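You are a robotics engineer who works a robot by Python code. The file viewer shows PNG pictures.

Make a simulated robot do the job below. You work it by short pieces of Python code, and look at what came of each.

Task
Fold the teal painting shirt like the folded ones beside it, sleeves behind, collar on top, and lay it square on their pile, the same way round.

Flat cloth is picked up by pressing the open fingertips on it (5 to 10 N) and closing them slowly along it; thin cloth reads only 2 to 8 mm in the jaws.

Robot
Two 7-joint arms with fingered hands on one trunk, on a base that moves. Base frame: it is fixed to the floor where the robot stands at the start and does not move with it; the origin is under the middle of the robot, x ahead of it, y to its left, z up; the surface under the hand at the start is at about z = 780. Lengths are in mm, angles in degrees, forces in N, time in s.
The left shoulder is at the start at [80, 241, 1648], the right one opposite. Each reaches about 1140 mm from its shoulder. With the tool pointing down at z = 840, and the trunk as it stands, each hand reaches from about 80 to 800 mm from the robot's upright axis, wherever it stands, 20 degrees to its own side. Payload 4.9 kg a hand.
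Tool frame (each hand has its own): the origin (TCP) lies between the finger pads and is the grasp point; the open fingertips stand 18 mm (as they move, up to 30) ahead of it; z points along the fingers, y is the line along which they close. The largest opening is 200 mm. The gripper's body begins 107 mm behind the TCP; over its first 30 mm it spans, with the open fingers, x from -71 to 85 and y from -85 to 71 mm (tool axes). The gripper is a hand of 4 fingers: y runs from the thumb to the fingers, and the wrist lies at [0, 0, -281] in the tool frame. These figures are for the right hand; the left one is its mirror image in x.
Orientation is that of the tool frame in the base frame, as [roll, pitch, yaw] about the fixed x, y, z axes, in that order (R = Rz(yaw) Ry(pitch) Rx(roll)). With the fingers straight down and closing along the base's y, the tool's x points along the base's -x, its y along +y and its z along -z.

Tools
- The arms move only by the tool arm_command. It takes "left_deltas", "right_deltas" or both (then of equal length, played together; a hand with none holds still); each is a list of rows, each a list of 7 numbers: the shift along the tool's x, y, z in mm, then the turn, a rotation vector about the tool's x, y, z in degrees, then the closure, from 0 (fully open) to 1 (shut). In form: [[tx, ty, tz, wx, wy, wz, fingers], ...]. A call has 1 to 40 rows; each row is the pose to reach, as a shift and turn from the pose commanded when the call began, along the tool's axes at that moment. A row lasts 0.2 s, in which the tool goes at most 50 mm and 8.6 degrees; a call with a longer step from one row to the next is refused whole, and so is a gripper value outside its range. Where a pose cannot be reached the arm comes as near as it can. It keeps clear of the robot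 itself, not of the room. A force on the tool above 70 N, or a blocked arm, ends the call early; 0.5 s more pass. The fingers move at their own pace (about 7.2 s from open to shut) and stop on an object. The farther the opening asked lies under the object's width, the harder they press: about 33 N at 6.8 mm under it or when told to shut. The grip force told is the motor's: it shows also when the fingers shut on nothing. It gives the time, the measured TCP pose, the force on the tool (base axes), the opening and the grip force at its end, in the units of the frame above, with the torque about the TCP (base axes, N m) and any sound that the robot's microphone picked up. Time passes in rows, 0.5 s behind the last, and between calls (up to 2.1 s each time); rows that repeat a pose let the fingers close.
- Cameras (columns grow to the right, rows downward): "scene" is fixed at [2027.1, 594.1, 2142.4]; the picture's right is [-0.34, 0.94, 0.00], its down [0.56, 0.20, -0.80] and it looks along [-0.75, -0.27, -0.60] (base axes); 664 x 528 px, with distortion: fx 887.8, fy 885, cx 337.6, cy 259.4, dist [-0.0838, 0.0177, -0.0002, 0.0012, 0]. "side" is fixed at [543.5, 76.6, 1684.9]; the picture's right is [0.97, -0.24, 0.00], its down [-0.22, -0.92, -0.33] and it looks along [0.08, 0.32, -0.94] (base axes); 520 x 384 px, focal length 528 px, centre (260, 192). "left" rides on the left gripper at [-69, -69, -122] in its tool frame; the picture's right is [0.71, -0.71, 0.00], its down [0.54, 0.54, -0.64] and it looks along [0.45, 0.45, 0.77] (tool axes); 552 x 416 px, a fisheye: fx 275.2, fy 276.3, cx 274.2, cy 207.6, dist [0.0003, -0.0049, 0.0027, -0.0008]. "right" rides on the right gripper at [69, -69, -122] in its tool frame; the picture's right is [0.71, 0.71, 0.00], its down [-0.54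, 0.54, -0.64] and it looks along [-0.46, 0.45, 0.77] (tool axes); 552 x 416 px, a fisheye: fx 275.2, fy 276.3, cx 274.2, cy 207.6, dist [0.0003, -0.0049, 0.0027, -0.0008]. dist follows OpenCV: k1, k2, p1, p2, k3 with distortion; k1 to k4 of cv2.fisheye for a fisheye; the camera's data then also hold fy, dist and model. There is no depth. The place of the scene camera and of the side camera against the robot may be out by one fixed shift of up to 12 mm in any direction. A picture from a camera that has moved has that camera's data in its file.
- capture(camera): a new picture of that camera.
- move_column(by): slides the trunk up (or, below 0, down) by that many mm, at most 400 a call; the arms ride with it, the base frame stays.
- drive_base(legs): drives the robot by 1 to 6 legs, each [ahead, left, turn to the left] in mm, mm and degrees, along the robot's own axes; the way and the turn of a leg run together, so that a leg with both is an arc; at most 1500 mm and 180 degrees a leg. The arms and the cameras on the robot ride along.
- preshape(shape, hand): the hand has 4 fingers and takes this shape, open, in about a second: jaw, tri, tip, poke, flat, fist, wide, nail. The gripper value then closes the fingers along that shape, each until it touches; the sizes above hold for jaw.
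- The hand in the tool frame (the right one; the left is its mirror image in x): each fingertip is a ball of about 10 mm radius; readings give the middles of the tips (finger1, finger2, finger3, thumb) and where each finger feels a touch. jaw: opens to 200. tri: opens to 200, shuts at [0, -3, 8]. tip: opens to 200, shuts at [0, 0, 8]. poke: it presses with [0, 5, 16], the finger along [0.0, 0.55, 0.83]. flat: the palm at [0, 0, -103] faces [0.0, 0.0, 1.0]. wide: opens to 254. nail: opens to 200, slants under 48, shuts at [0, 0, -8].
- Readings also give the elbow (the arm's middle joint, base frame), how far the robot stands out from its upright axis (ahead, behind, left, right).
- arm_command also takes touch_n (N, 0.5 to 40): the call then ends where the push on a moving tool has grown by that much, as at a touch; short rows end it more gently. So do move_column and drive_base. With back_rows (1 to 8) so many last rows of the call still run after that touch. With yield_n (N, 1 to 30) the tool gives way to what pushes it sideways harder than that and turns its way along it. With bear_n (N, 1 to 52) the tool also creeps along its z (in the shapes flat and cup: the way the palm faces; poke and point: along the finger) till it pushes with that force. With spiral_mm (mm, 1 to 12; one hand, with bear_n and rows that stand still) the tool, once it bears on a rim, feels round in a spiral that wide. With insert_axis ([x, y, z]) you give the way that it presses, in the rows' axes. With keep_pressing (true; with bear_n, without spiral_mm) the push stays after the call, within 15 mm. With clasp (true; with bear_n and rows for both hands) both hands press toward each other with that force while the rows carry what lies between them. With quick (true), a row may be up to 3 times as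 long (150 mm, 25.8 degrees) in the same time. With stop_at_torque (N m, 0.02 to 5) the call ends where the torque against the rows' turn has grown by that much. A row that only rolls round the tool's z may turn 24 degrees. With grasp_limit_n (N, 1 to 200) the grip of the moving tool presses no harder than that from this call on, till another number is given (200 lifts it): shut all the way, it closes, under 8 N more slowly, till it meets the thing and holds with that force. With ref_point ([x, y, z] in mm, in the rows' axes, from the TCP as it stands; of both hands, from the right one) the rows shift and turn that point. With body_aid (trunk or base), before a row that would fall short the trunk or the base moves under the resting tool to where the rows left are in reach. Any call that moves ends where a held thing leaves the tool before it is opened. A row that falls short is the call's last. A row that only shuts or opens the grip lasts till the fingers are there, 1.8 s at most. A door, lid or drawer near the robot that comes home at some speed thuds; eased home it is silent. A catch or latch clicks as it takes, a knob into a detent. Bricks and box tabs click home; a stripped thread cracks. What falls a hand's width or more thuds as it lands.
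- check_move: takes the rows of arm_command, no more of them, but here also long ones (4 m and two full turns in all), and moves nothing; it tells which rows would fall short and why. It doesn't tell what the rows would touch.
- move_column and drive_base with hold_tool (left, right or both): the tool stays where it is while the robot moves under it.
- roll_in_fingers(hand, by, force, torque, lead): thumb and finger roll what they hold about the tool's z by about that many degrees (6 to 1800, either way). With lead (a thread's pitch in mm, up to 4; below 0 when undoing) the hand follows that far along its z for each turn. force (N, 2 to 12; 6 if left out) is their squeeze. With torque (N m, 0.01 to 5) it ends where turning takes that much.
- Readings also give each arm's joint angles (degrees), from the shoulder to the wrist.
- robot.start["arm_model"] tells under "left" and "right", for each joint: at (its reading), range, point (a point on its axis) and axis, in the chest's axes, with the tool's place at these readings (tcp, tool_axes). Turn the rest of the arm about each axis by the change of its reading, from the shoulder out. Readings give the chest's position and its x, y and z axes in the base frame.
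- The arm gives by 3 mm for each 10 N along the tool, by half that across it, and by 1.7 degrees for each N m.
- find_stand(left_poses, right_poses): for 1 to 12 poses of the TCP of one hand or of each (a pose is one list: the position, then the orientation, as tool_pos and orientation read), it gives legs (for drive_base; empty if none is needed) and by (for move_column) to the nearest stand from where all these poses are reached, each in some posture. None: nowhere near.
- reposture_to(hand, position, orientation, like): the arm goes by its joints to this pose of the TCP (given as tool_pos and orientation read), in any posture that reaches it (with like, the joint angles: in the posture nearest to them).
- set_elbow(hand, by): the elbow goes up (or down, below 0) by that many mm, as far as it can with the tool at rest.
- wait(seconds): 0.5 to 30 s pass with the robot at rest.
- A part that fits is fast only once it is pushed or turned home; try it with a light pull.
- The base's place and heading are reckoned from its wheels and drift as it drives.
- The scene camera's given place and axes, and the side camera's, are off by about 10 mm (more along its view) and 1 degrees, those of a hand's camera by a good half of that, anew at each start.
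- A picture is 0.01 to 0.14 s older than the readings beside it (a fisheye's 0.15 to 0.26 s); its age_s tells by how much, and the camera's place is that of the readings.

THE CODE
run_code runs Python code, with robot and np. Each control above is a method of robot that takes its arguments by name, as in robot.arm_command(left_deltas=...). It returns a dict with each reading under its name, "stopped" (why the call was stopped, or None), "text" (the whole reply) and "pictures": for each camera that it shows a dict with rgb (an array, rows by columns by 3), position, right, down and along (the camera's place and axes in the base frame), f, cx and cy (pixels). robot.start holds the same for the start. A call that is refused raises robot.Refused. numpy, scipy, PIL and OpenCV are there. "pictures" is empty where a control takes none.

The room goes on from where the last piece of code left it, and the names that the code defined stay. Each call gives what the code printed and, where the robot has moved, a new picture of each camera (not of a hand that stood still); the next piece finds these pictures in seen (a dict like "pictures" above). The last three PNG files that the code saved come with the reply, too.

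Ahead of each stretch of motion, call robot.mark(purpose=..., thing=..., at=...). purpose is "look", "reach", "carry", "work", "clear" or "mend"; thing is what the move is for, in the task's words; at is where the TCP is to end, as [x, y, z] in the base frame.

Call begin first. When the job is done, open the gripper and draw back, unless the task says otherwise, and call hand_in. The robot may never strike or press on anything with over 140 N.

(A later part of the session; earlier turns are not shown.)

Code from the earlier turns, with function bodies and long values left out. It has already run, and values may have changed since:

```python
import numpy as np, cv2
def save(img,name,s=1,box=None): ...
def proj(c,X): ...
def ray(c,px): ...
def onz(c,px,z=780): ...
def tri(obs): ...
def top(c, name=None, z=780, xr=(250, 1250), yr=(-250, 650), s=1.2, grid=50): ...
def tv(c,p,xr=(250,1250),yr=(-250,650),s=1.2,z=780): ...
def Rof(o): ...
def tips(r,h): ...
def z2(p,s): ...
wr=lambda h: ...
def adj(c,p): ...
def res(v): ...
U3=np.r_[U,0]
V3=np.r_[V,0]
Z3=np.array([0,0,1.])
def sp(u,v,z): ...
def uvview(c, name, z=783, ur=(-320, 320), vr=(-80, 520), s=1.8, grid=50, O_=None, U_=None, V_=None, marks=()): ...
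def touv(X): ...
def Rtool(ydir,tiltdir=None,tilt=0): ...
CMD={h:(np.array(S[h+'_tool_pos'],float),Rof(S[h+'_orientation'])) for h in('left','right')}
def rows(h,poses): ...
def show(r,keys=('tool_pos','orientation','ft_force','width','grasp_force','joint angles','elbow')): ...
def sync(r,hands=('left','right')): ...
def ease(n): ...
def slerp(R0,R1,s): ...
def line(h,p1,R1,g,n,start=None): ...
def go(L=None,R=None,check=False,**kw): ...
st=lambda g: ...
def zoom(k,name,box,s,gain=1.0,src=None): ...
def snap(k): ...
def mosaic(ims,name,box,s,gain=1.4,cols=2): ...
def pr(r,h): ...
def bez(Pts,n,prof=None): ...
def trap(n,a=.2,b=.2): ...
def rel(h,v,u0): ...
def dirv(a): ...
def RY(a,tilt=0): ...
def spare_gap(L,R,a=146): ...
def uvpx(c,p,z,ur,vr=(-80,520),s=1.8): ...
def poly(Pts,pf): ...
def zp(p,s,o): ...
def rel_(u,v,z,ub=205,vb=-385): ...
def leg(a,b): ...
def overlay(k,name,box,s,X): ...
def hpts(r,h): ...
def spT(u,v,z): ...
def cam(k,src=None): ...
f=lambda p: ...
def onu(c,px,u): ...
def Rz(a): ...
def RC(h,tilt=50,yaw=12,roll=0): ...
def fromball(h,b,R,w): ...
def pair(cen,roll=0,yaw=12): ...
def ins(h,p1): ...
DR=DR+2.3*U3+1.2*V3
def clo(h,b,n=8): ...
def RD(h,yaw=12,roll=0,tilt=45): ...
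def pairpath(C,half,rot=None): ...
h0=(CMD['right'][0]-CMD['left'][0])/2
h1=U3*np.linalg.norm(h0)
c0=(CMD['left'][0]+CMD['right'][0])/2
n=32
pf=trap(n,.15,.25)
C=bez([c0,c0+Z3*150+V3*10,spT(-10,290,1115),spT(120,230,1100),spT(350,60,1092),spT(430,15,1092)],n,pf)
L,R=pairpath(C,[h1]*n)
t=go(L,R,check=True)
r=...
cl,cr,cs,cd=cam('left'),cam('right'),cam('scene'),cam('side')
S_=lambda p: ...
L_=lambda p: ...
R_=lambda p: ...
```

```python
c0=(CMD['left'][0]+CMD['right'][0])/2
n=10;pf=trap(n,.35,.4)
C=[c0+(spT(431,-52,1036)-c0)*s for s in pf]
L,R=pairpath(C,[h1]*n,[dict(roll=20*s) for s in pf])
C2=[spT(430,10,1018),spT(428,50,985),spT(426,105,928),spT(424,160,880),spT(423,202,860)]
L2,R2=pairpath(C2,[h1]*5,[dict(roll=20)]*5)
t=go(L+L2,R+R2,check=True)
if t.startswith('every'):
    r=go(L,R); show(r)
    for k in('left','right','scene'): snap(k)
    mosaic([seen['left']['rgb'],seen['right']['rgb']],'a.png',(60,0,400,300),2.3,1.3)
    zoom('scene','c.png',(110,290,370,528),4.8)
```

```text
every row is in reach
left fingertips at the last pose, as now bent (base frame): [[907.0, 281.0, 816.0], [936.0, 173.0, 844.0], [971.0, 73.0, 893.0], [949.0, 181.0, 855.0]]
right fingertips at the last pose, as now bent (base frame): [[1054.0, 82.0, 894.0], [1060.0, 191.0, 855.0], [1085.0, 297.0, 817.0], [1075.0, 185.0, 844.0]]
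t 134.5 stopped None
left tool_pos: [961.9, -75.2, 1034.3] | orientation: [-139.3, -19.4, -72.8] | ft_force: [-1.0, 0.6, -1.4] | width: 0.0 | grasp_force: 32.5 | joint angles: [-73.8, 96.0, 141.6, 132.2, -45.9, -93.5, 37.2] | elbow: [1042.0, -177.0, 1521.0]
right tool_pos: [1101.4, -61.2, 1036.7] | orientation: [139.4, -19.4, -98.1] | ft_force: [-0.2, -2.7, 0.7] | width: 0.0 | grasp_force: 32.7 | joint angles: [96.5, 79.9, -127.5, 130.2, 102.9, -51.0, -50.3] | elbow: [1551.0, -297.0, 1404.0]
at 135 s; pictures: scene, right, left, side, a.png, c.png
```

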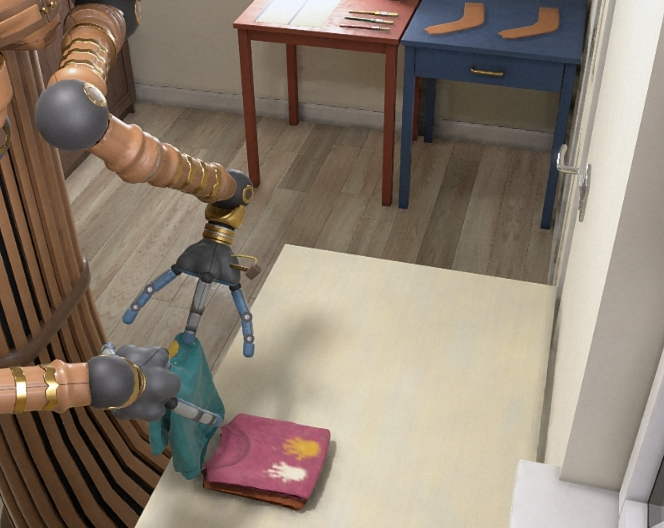

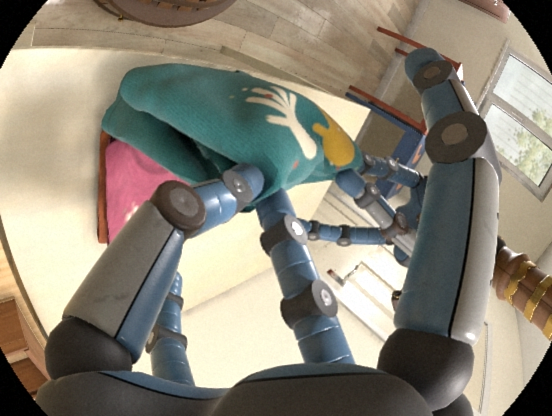

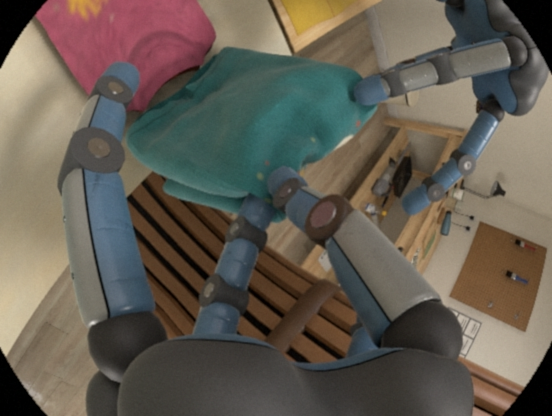

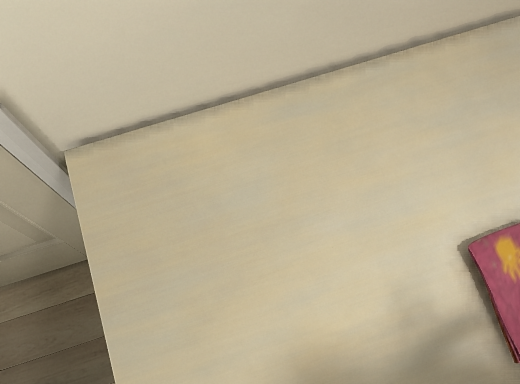

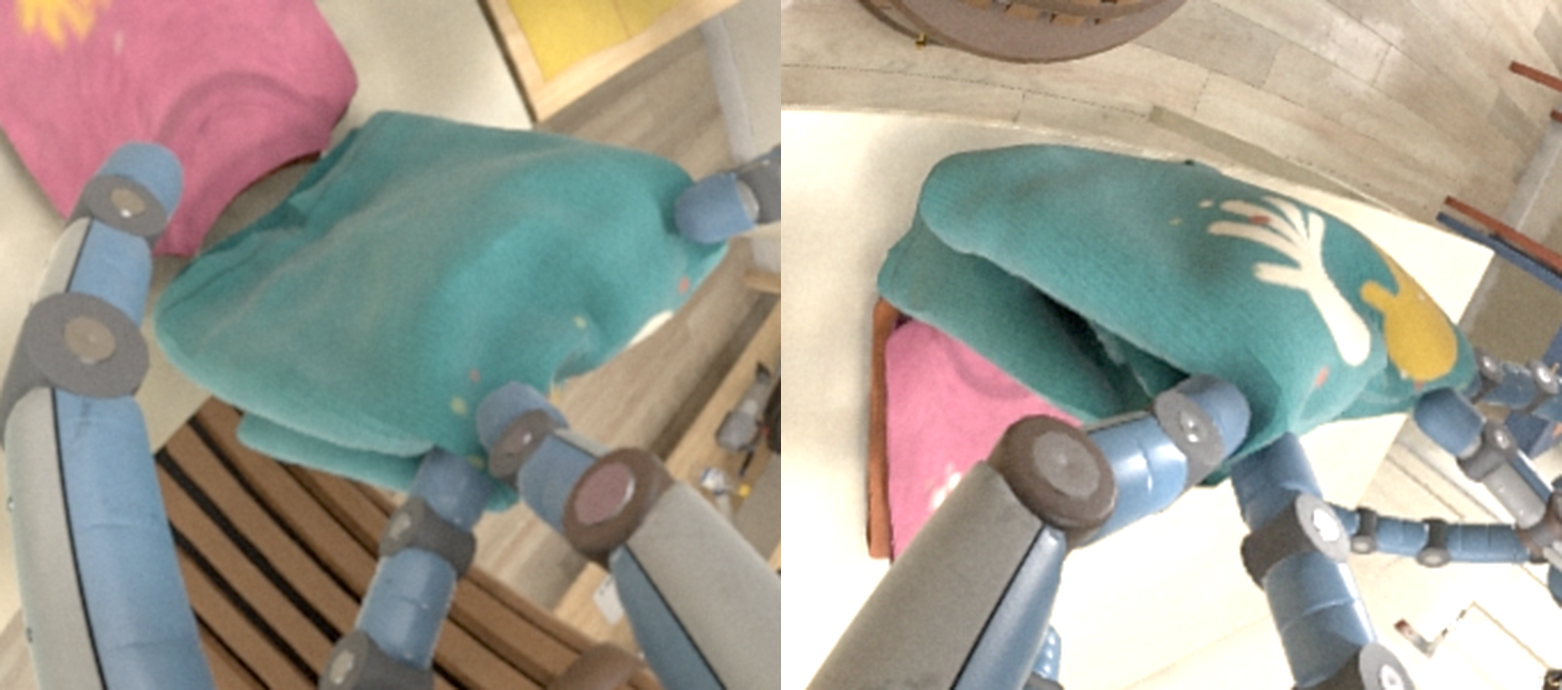

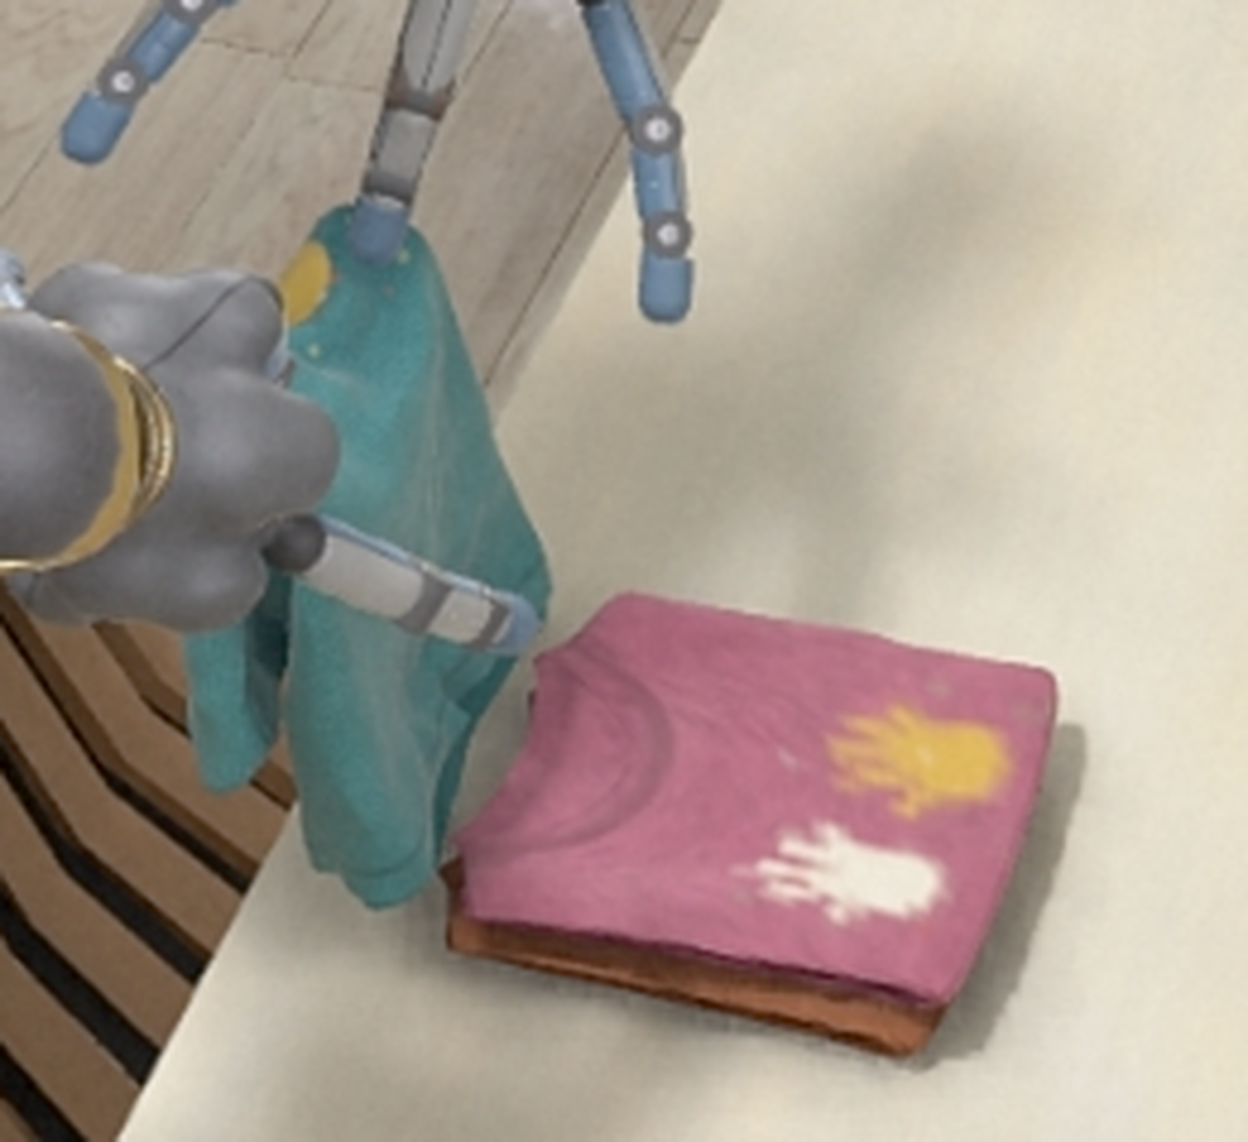

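```python
from scipy.interpolate import PchipInterpolator
def spline(Pts,pf):
    Pts=np.array(Pts,float); d=np.r_[0,np.cumsum(np.linalg.norm(np.diff(Pts,axis=0),axis=1))]; d/=d[-1]
    return list(PchipInterpolator(d,Pts)(pf))
c0=(CMD['left'][0]+CMD['right'][0])/2
n=17;pf=trap(n,.2,.25)
C=spline([c0,spT(431,-20,1023),spT(430,10,1015),spT(429,55,996),spT(427,110,956),spT(425,150,917)],pf)
L,R=pairpath(C,[Rz(1.5*s)@h1 for s in pf],[dict(roll=20)]*n)
t=go(L,R,check=True)
if t.startswith('every'):
    r=go(L,R); show(r,('tool_pos','ft_force','grasp_force'))
    for k in('left','right','scene','side'): snap(k)
    mosaic([seen['left']['rgb'],seen['right']['rgb']],'a.png',(60,0,460,300),2,1.3)
    zoom('scene','c.png',(150,330,380,528),5.5)
```

```text
every row is in reach
left fingertips at the last pose, as now bent (base frame): [[913.0, 228.0, 873.0], [942.0, 119.0, 900.0], [977.0, 19.0, 950.0], [955.0, 127.0, 912.0]]
right fingertips at the last pose, as now bent (base frame): [[1060.0, 32.0, 952.0], [1066.0, 142.0, 913.0], [1091.0, 247.0, 874.0], [1081.0, 135.0, 901.0]]
t 139.4 stopped None
left tool_pos: [940.8, 124.1, 915.4] | ft_force: [-0.6, -2.1, -2.2] | grasp_force: 33.2
right tool_pos: [1079.1, 141.6, 917.0] | ft_force: [0.9, -3.0, 0.3] | grasp_force: 33.0
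at 140 s; pictures: scene, right, left, side, a.png, c.png
```

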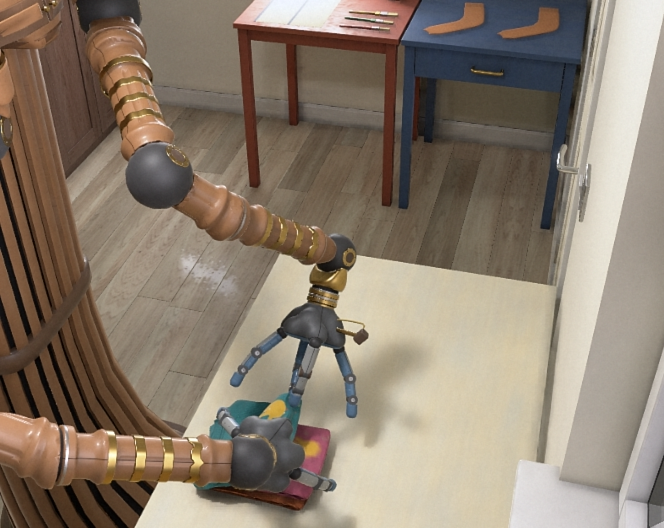

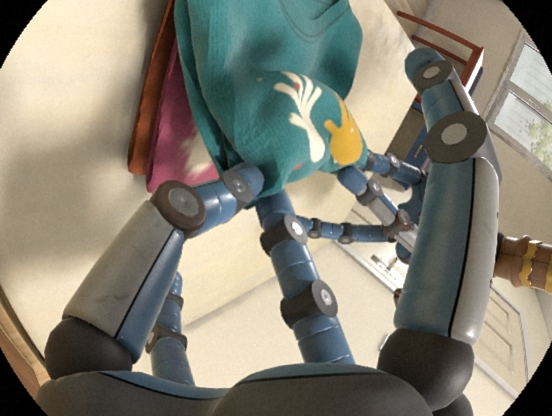

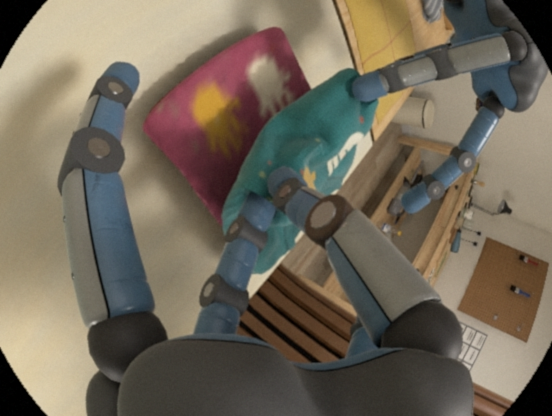

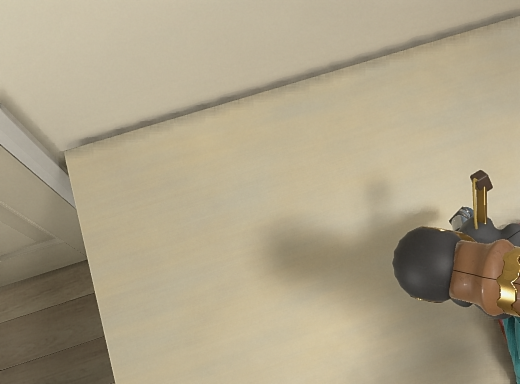

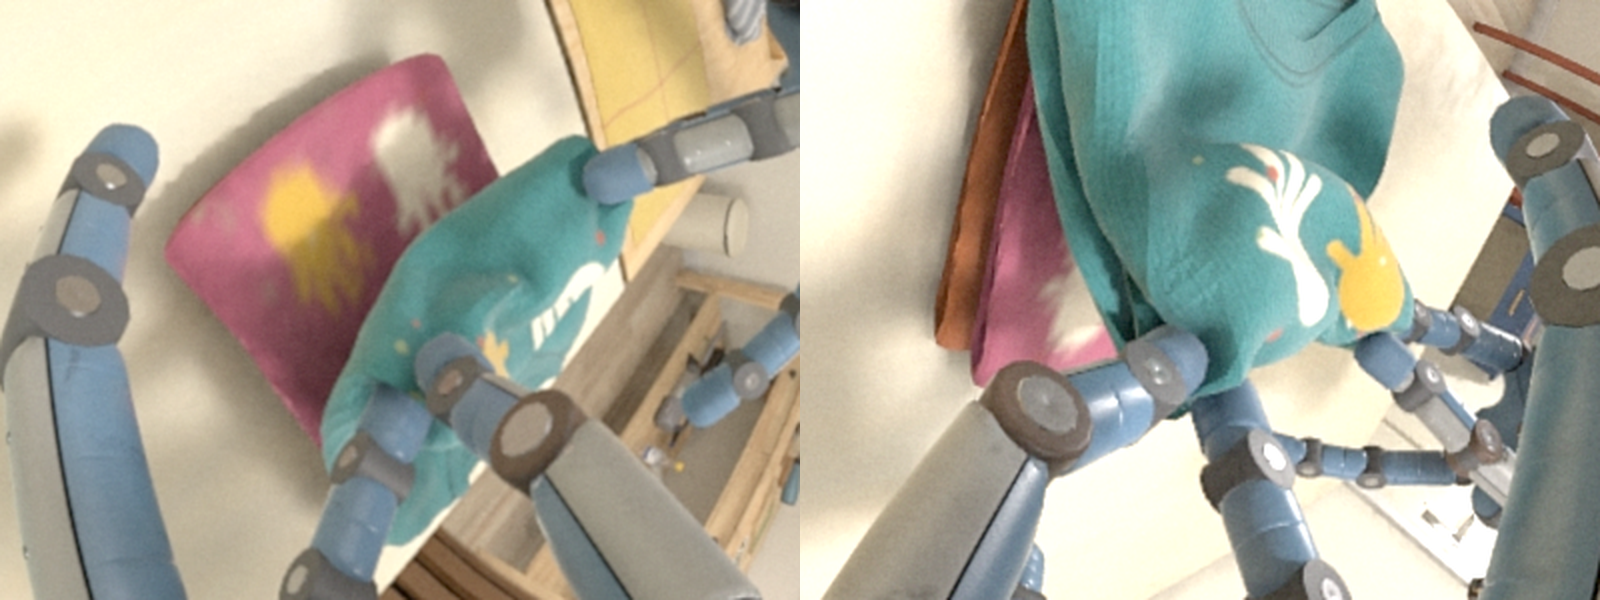

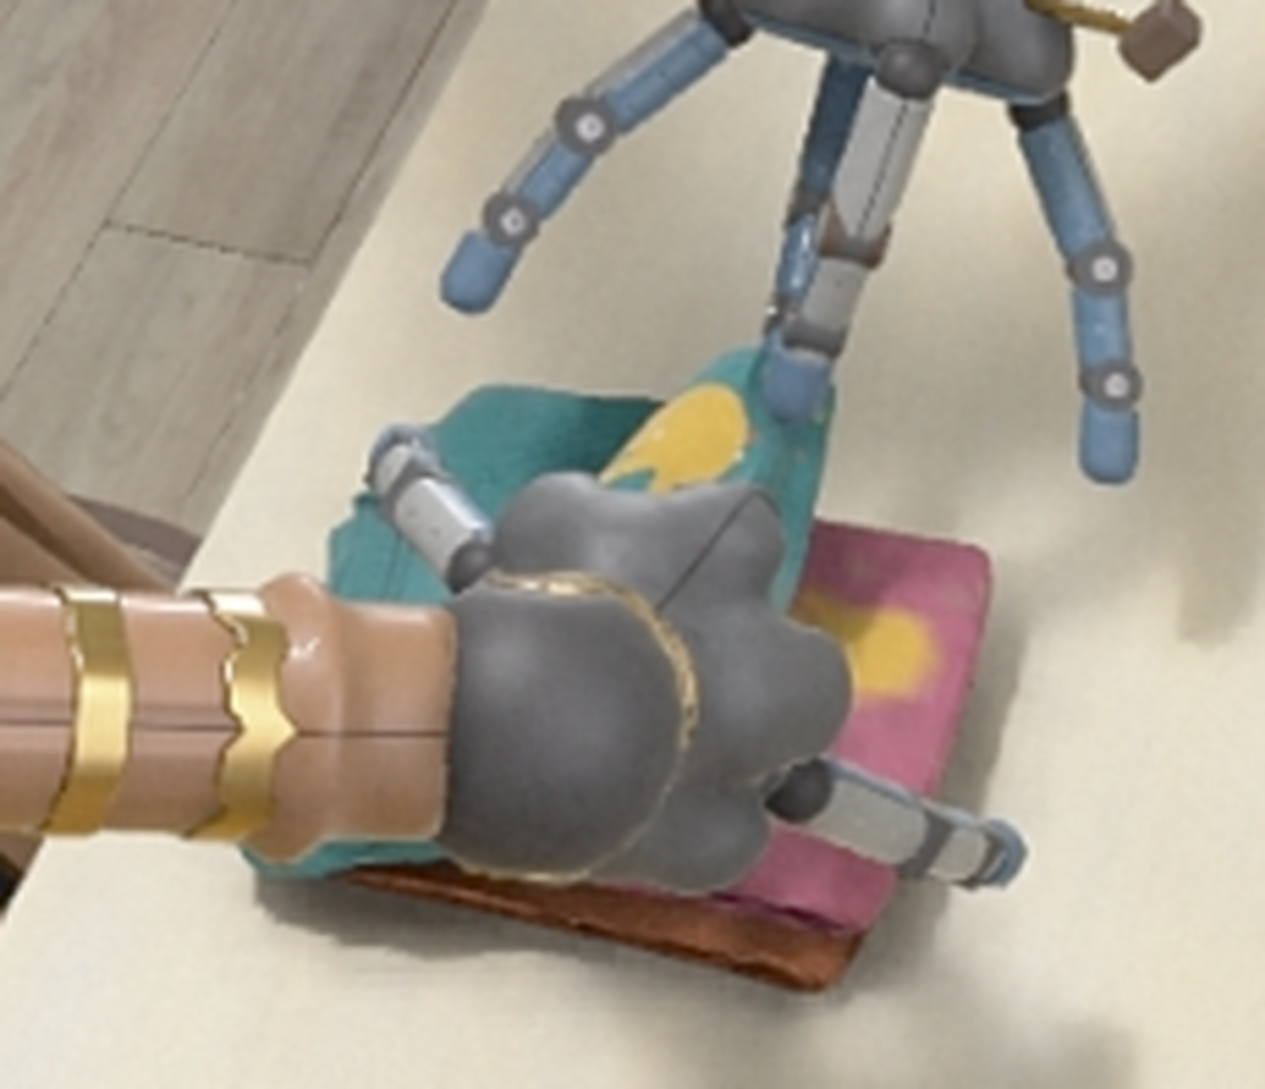

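```python
import inspect
for k in ('scene','side','left','right'):
    snap(k)
print(CMD)
from PIL import Image
Image.fromarray(seen['scene']['rgb']).resize((1328,1056),Image.LANCZOS).save('s1.png')
Image.fromarray(np.hstack([seen['left']['rgb'],seen['right']['rgb']])).resize((1656,624),Image.LANCZOS).save('s2.png')
Image.fromarray(seen['side']['rgb']).resize((1040,768),Image.LANCZOS).save('s3.png')
```

```text
{'left': (array([940.7, 125.3, 917. ]), array([[ 0.3, -0.7,  0.7],
       [-0.9, -0.4, -0.1],
       [ 0.3, -0.6, -0.7]])), 'right': (array([1078.9,  139.6,  917. ]), array([[-0.1, -0.7, -0.7],
       [-0.9,  0.3, -0.2],
       [ 0.3,  0.6, -0.7]]))}
at 141 s; pictures: s1.png, s2.png, s3.png
```

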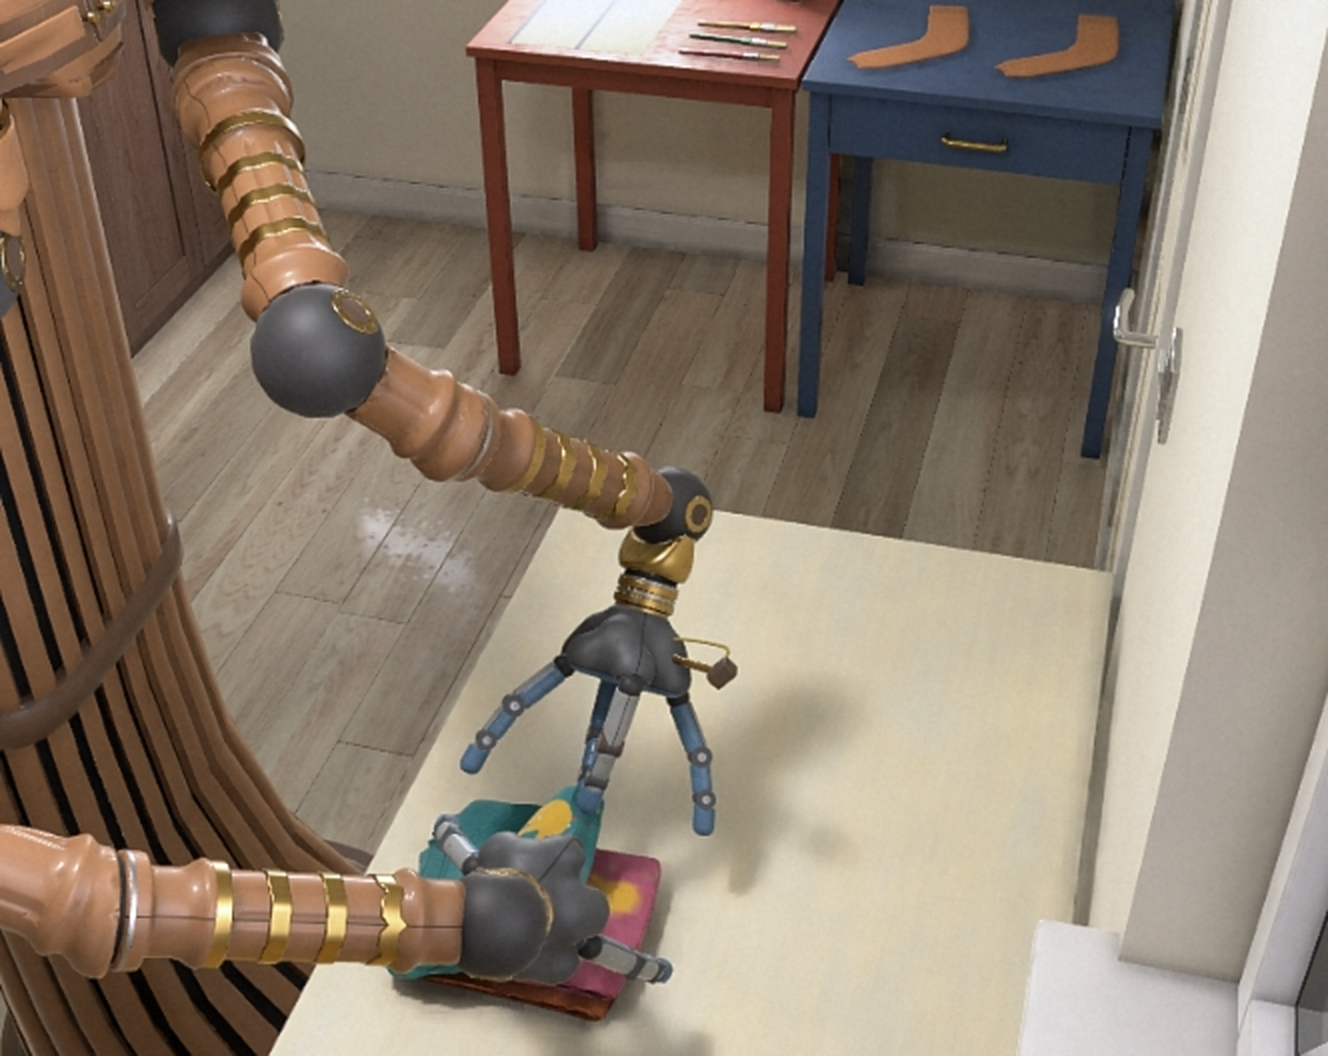

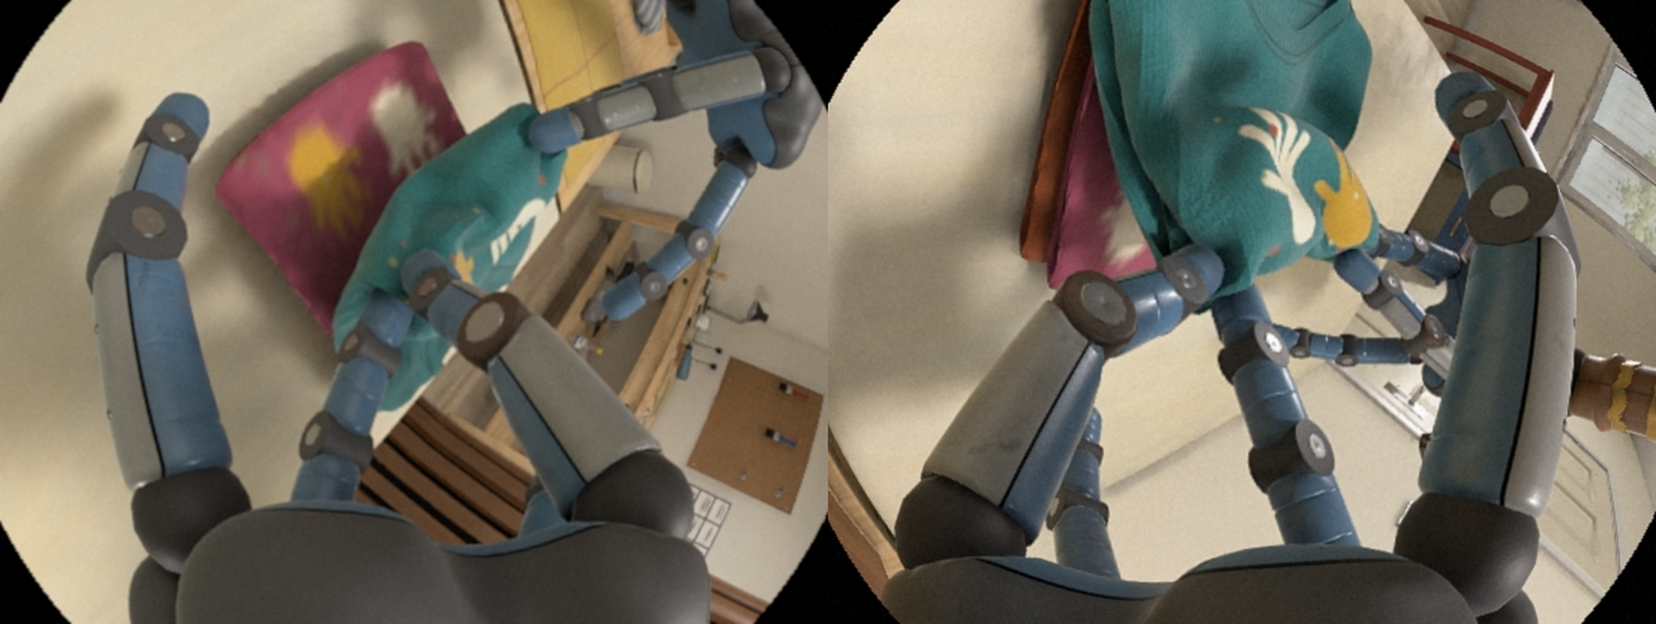

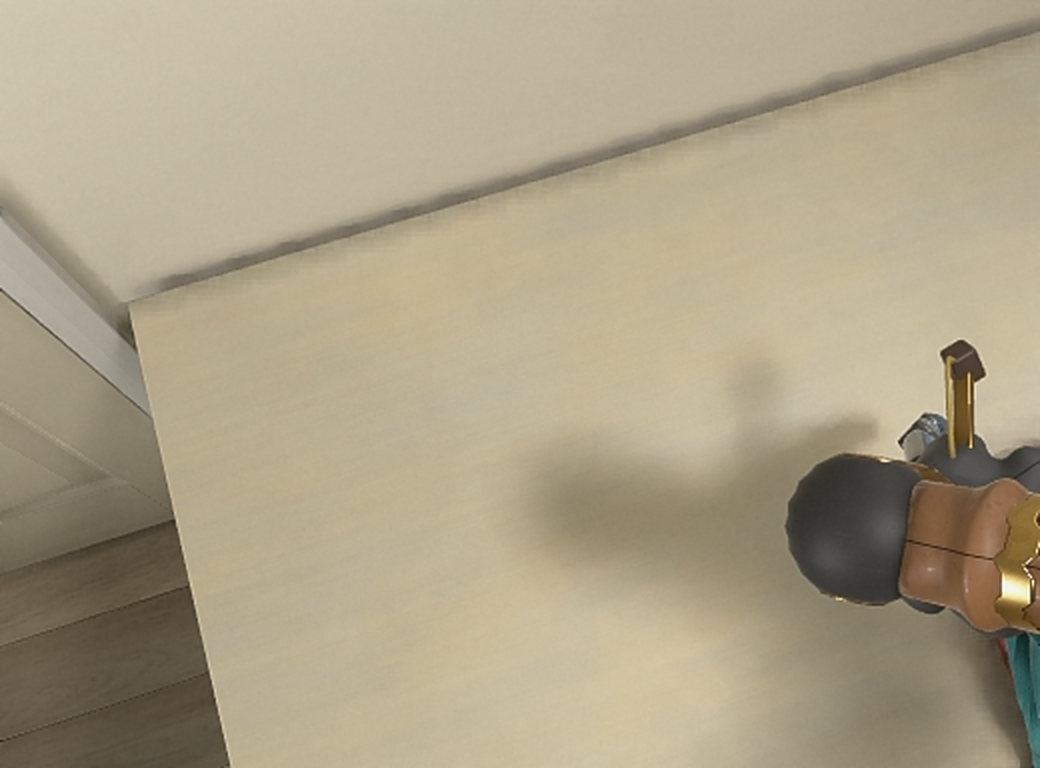

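```python
zoom('scene','s1.png',(180,370,360,528),6)
zoom('right','s2.png',(100,0,460,260),3.5)
c0=(CMD['left'][0]+CMD['right'][0])/2; hv=(CMD['right'][0]-CMD['left'][0])/2
print(touv(c0+DR),hv,np.linalg.norm(hv),Rz(1.5)@h1)
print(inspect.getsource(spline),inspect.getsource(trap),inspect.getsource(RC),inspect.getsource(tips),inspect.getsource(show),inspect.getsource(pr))
```

```text
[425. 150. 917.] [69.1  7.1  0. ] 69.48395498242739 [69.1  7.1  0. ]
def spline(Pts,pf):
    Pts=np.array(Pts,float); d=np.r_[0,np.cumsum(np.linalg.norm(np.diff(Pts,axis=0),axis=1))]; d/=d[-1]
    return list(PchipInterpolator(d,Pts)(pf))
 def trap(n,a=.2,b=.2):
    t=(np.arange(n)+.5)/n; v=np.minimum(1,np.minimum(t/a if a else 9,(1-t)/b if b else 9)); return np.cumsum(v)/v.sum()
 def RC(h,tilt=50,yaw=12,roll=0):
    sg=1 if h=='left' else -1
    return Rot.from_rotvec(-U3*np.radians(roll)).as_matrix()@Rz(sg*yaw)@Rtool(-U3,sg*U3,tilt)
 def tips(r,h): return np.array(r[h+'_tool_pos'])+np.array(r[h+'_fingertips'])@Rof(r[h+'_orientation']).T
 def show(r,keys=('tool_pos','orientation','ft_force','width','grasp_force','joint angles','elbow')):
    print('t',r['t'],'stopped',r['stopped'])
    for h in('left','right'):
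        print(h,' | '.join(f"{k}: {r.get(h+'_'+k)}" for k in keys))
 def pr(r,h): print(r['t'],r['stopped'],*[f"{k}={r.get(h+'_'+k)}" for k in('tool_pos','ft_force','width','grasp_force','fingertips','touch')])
at 141 s; pictures: s1.png, s2.png
```

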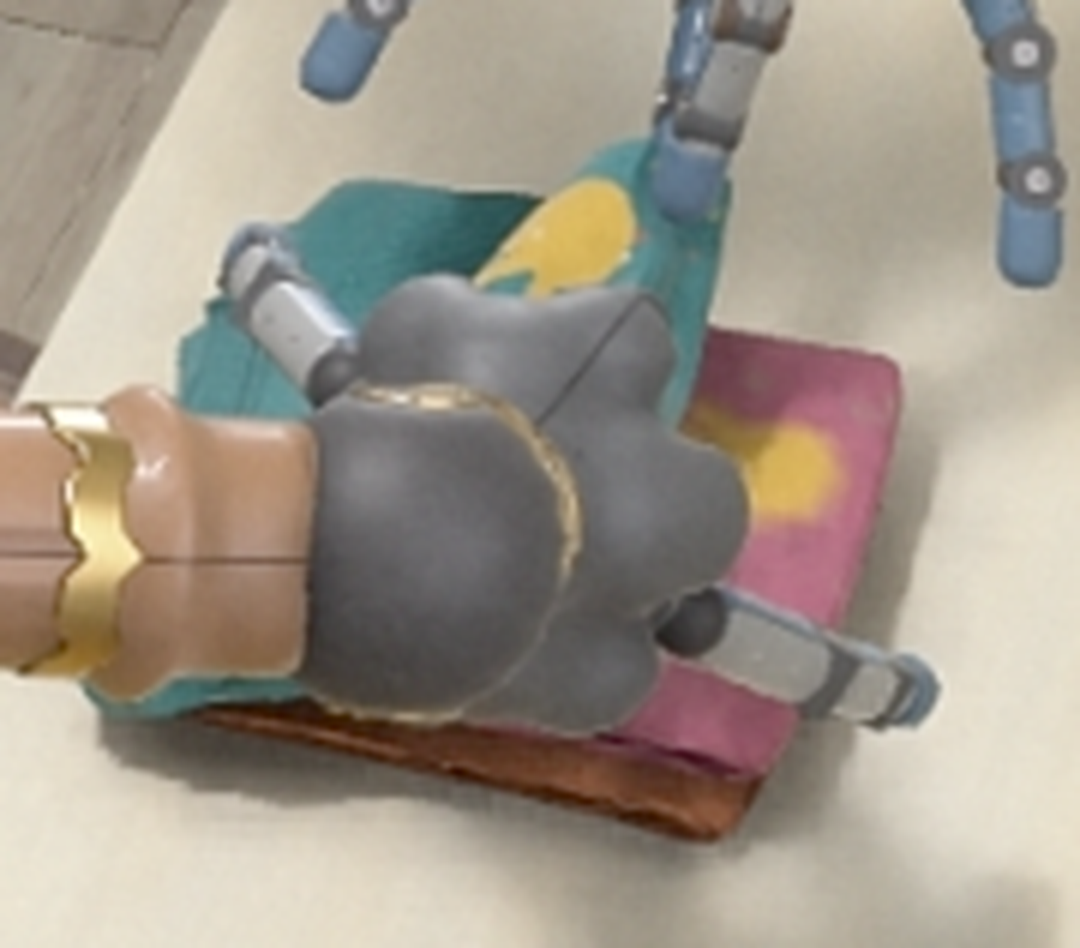

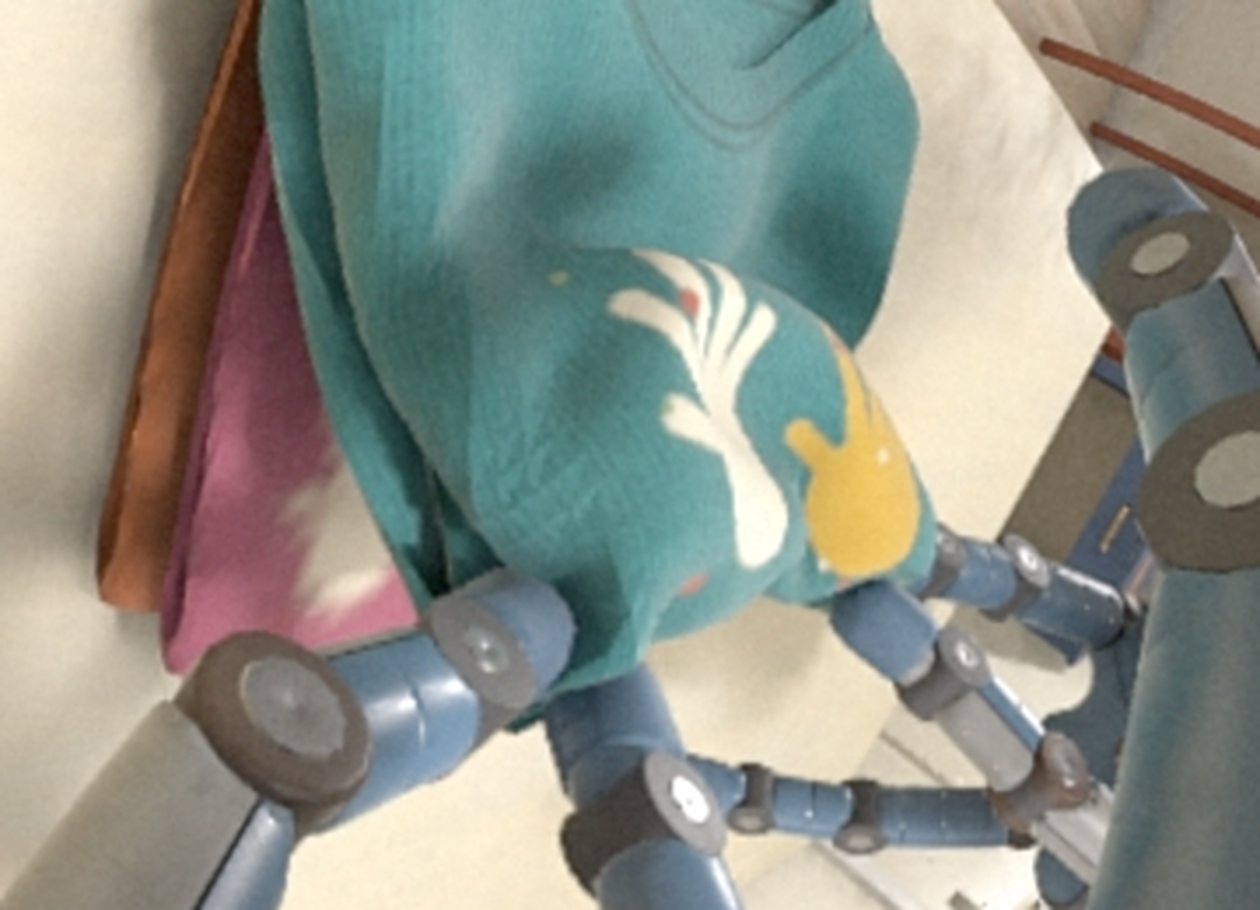

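```python
n=8
pf=trap(n,.3,.4)
C=spline([c0,spT(424,180,886),spT(424,202,862)],pf)
halves=[hv*(1+3.5/69.5*s) for s in pf]
L,R=pairpath(C,halves,[dict(roll=20)]*n)
t=go(L,R,check=True); print(spare_gap(L,R))
if t.startswith('every'):
    robot.mark(purpose='carry',thing='teal painting shirt',at=[float(x) for x in R[-1][0]])
    r=go(L,R); show(r)
    for h in('left','right'):
        print(h,np.round([touv(x+DR) for x in tips(r,h)]))
```

```text
every row is in reach
left fingertips at the last pose, as now bent (base frame): [[905.0, 279.0, 818.0], [934.0, 171.0, 846.0], [969.0, 71.0, 895.0], [946.0, 179.0, 857.0]]
right fingertips at the last pose, as now bent (base frame): [[1058.0, 84.0, 896.0], [1065.0, 194.0, 857.0], [1089.0, 299.0, 819.0], [1080.0, 187.0, 846.0]]
[ 95.  96.  97.  99. 100. 101. 102. 102.]
t 143.4 stopped None
left tool_pos: [932.0, 175.9, 860.5] | orientation: [-139.4, -19.4, -72.8] | ft_force: [-0.6, -1.3, -0.8] | width: 0.0 | grasp_force: 33.3 | joint angles: [-52.9, 71.4, 129.5, 79.3, -46.6, -85.9, 58.6] | elbow: [919.0, -62.0, 1341.0]
right tool_pos: [1077.8, 193.0, 861.6] | orientation: [139.3, -19.6, -98.4] | ft_force: [1.2, -3.5, 1.6] | width: 0.0 | grasp_force: 32.7 | joint angles: [64.9, 59.3, -113.2, 77.0, 112.5, -59.3, -69.2] | elbow: [1419.0, -97.0, 1267.0]
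left [[331. 304. 818.]
 [350. 195. 845.]
 [379.  92. 895.]
 [364. 202. 856.]]
right [[469.  99. 896.]
 [485. 207. 858.]
 [517. 310. 818.]
 [498. 199. 847.]]
at 143 s; pictures: scene, right, left, side
```

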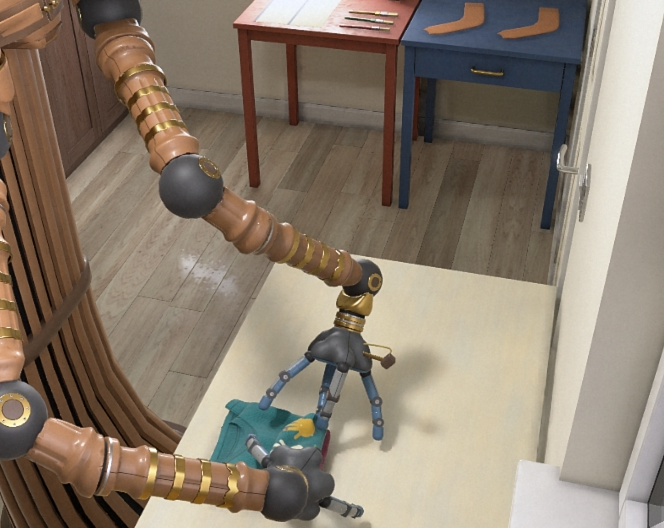

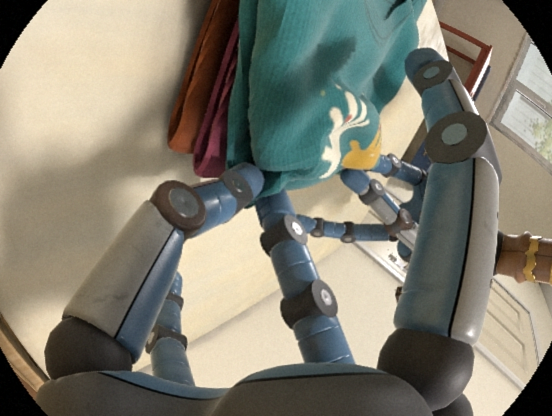

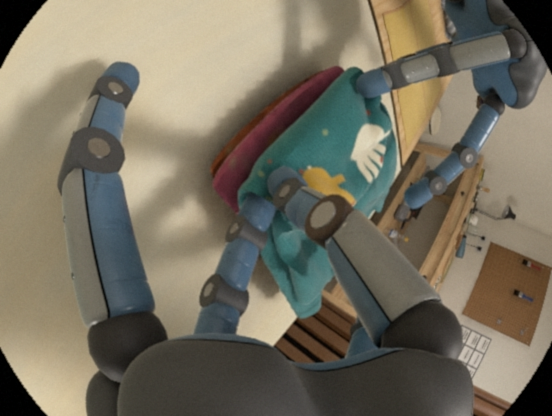

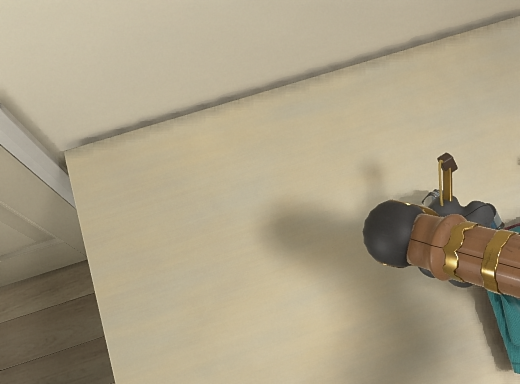

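```python
zoom('scene','s1.png',(180,370,380,528),6)
a=np.asarray(seen['right']['rgb'])[0:260,130:450]; b=np.asarray(seen['left']['rgb'])[40:340,180:440]
A=Image.fromarray(a).resize((320*3,260*3),Image.LANCZOS); B=Image.fromarray(b).resize((260*3,300*3),Image.LANCZOS)
I=Image.new('RGB',(A.width+B.width,900)); I.paste(A,(0,0)); I.paste(B,(A.width,0)); I.save('s2.png')
uvview(cam('scene'),'s3.png',z=828,ur=(280,580),vr=(-100,300),s=3,grid=25,marks=[(340,218),(515,218),(340,15),(521,15)])
```

```text
at 143 s; pictures: s1.png, s2.png, s3.png
```

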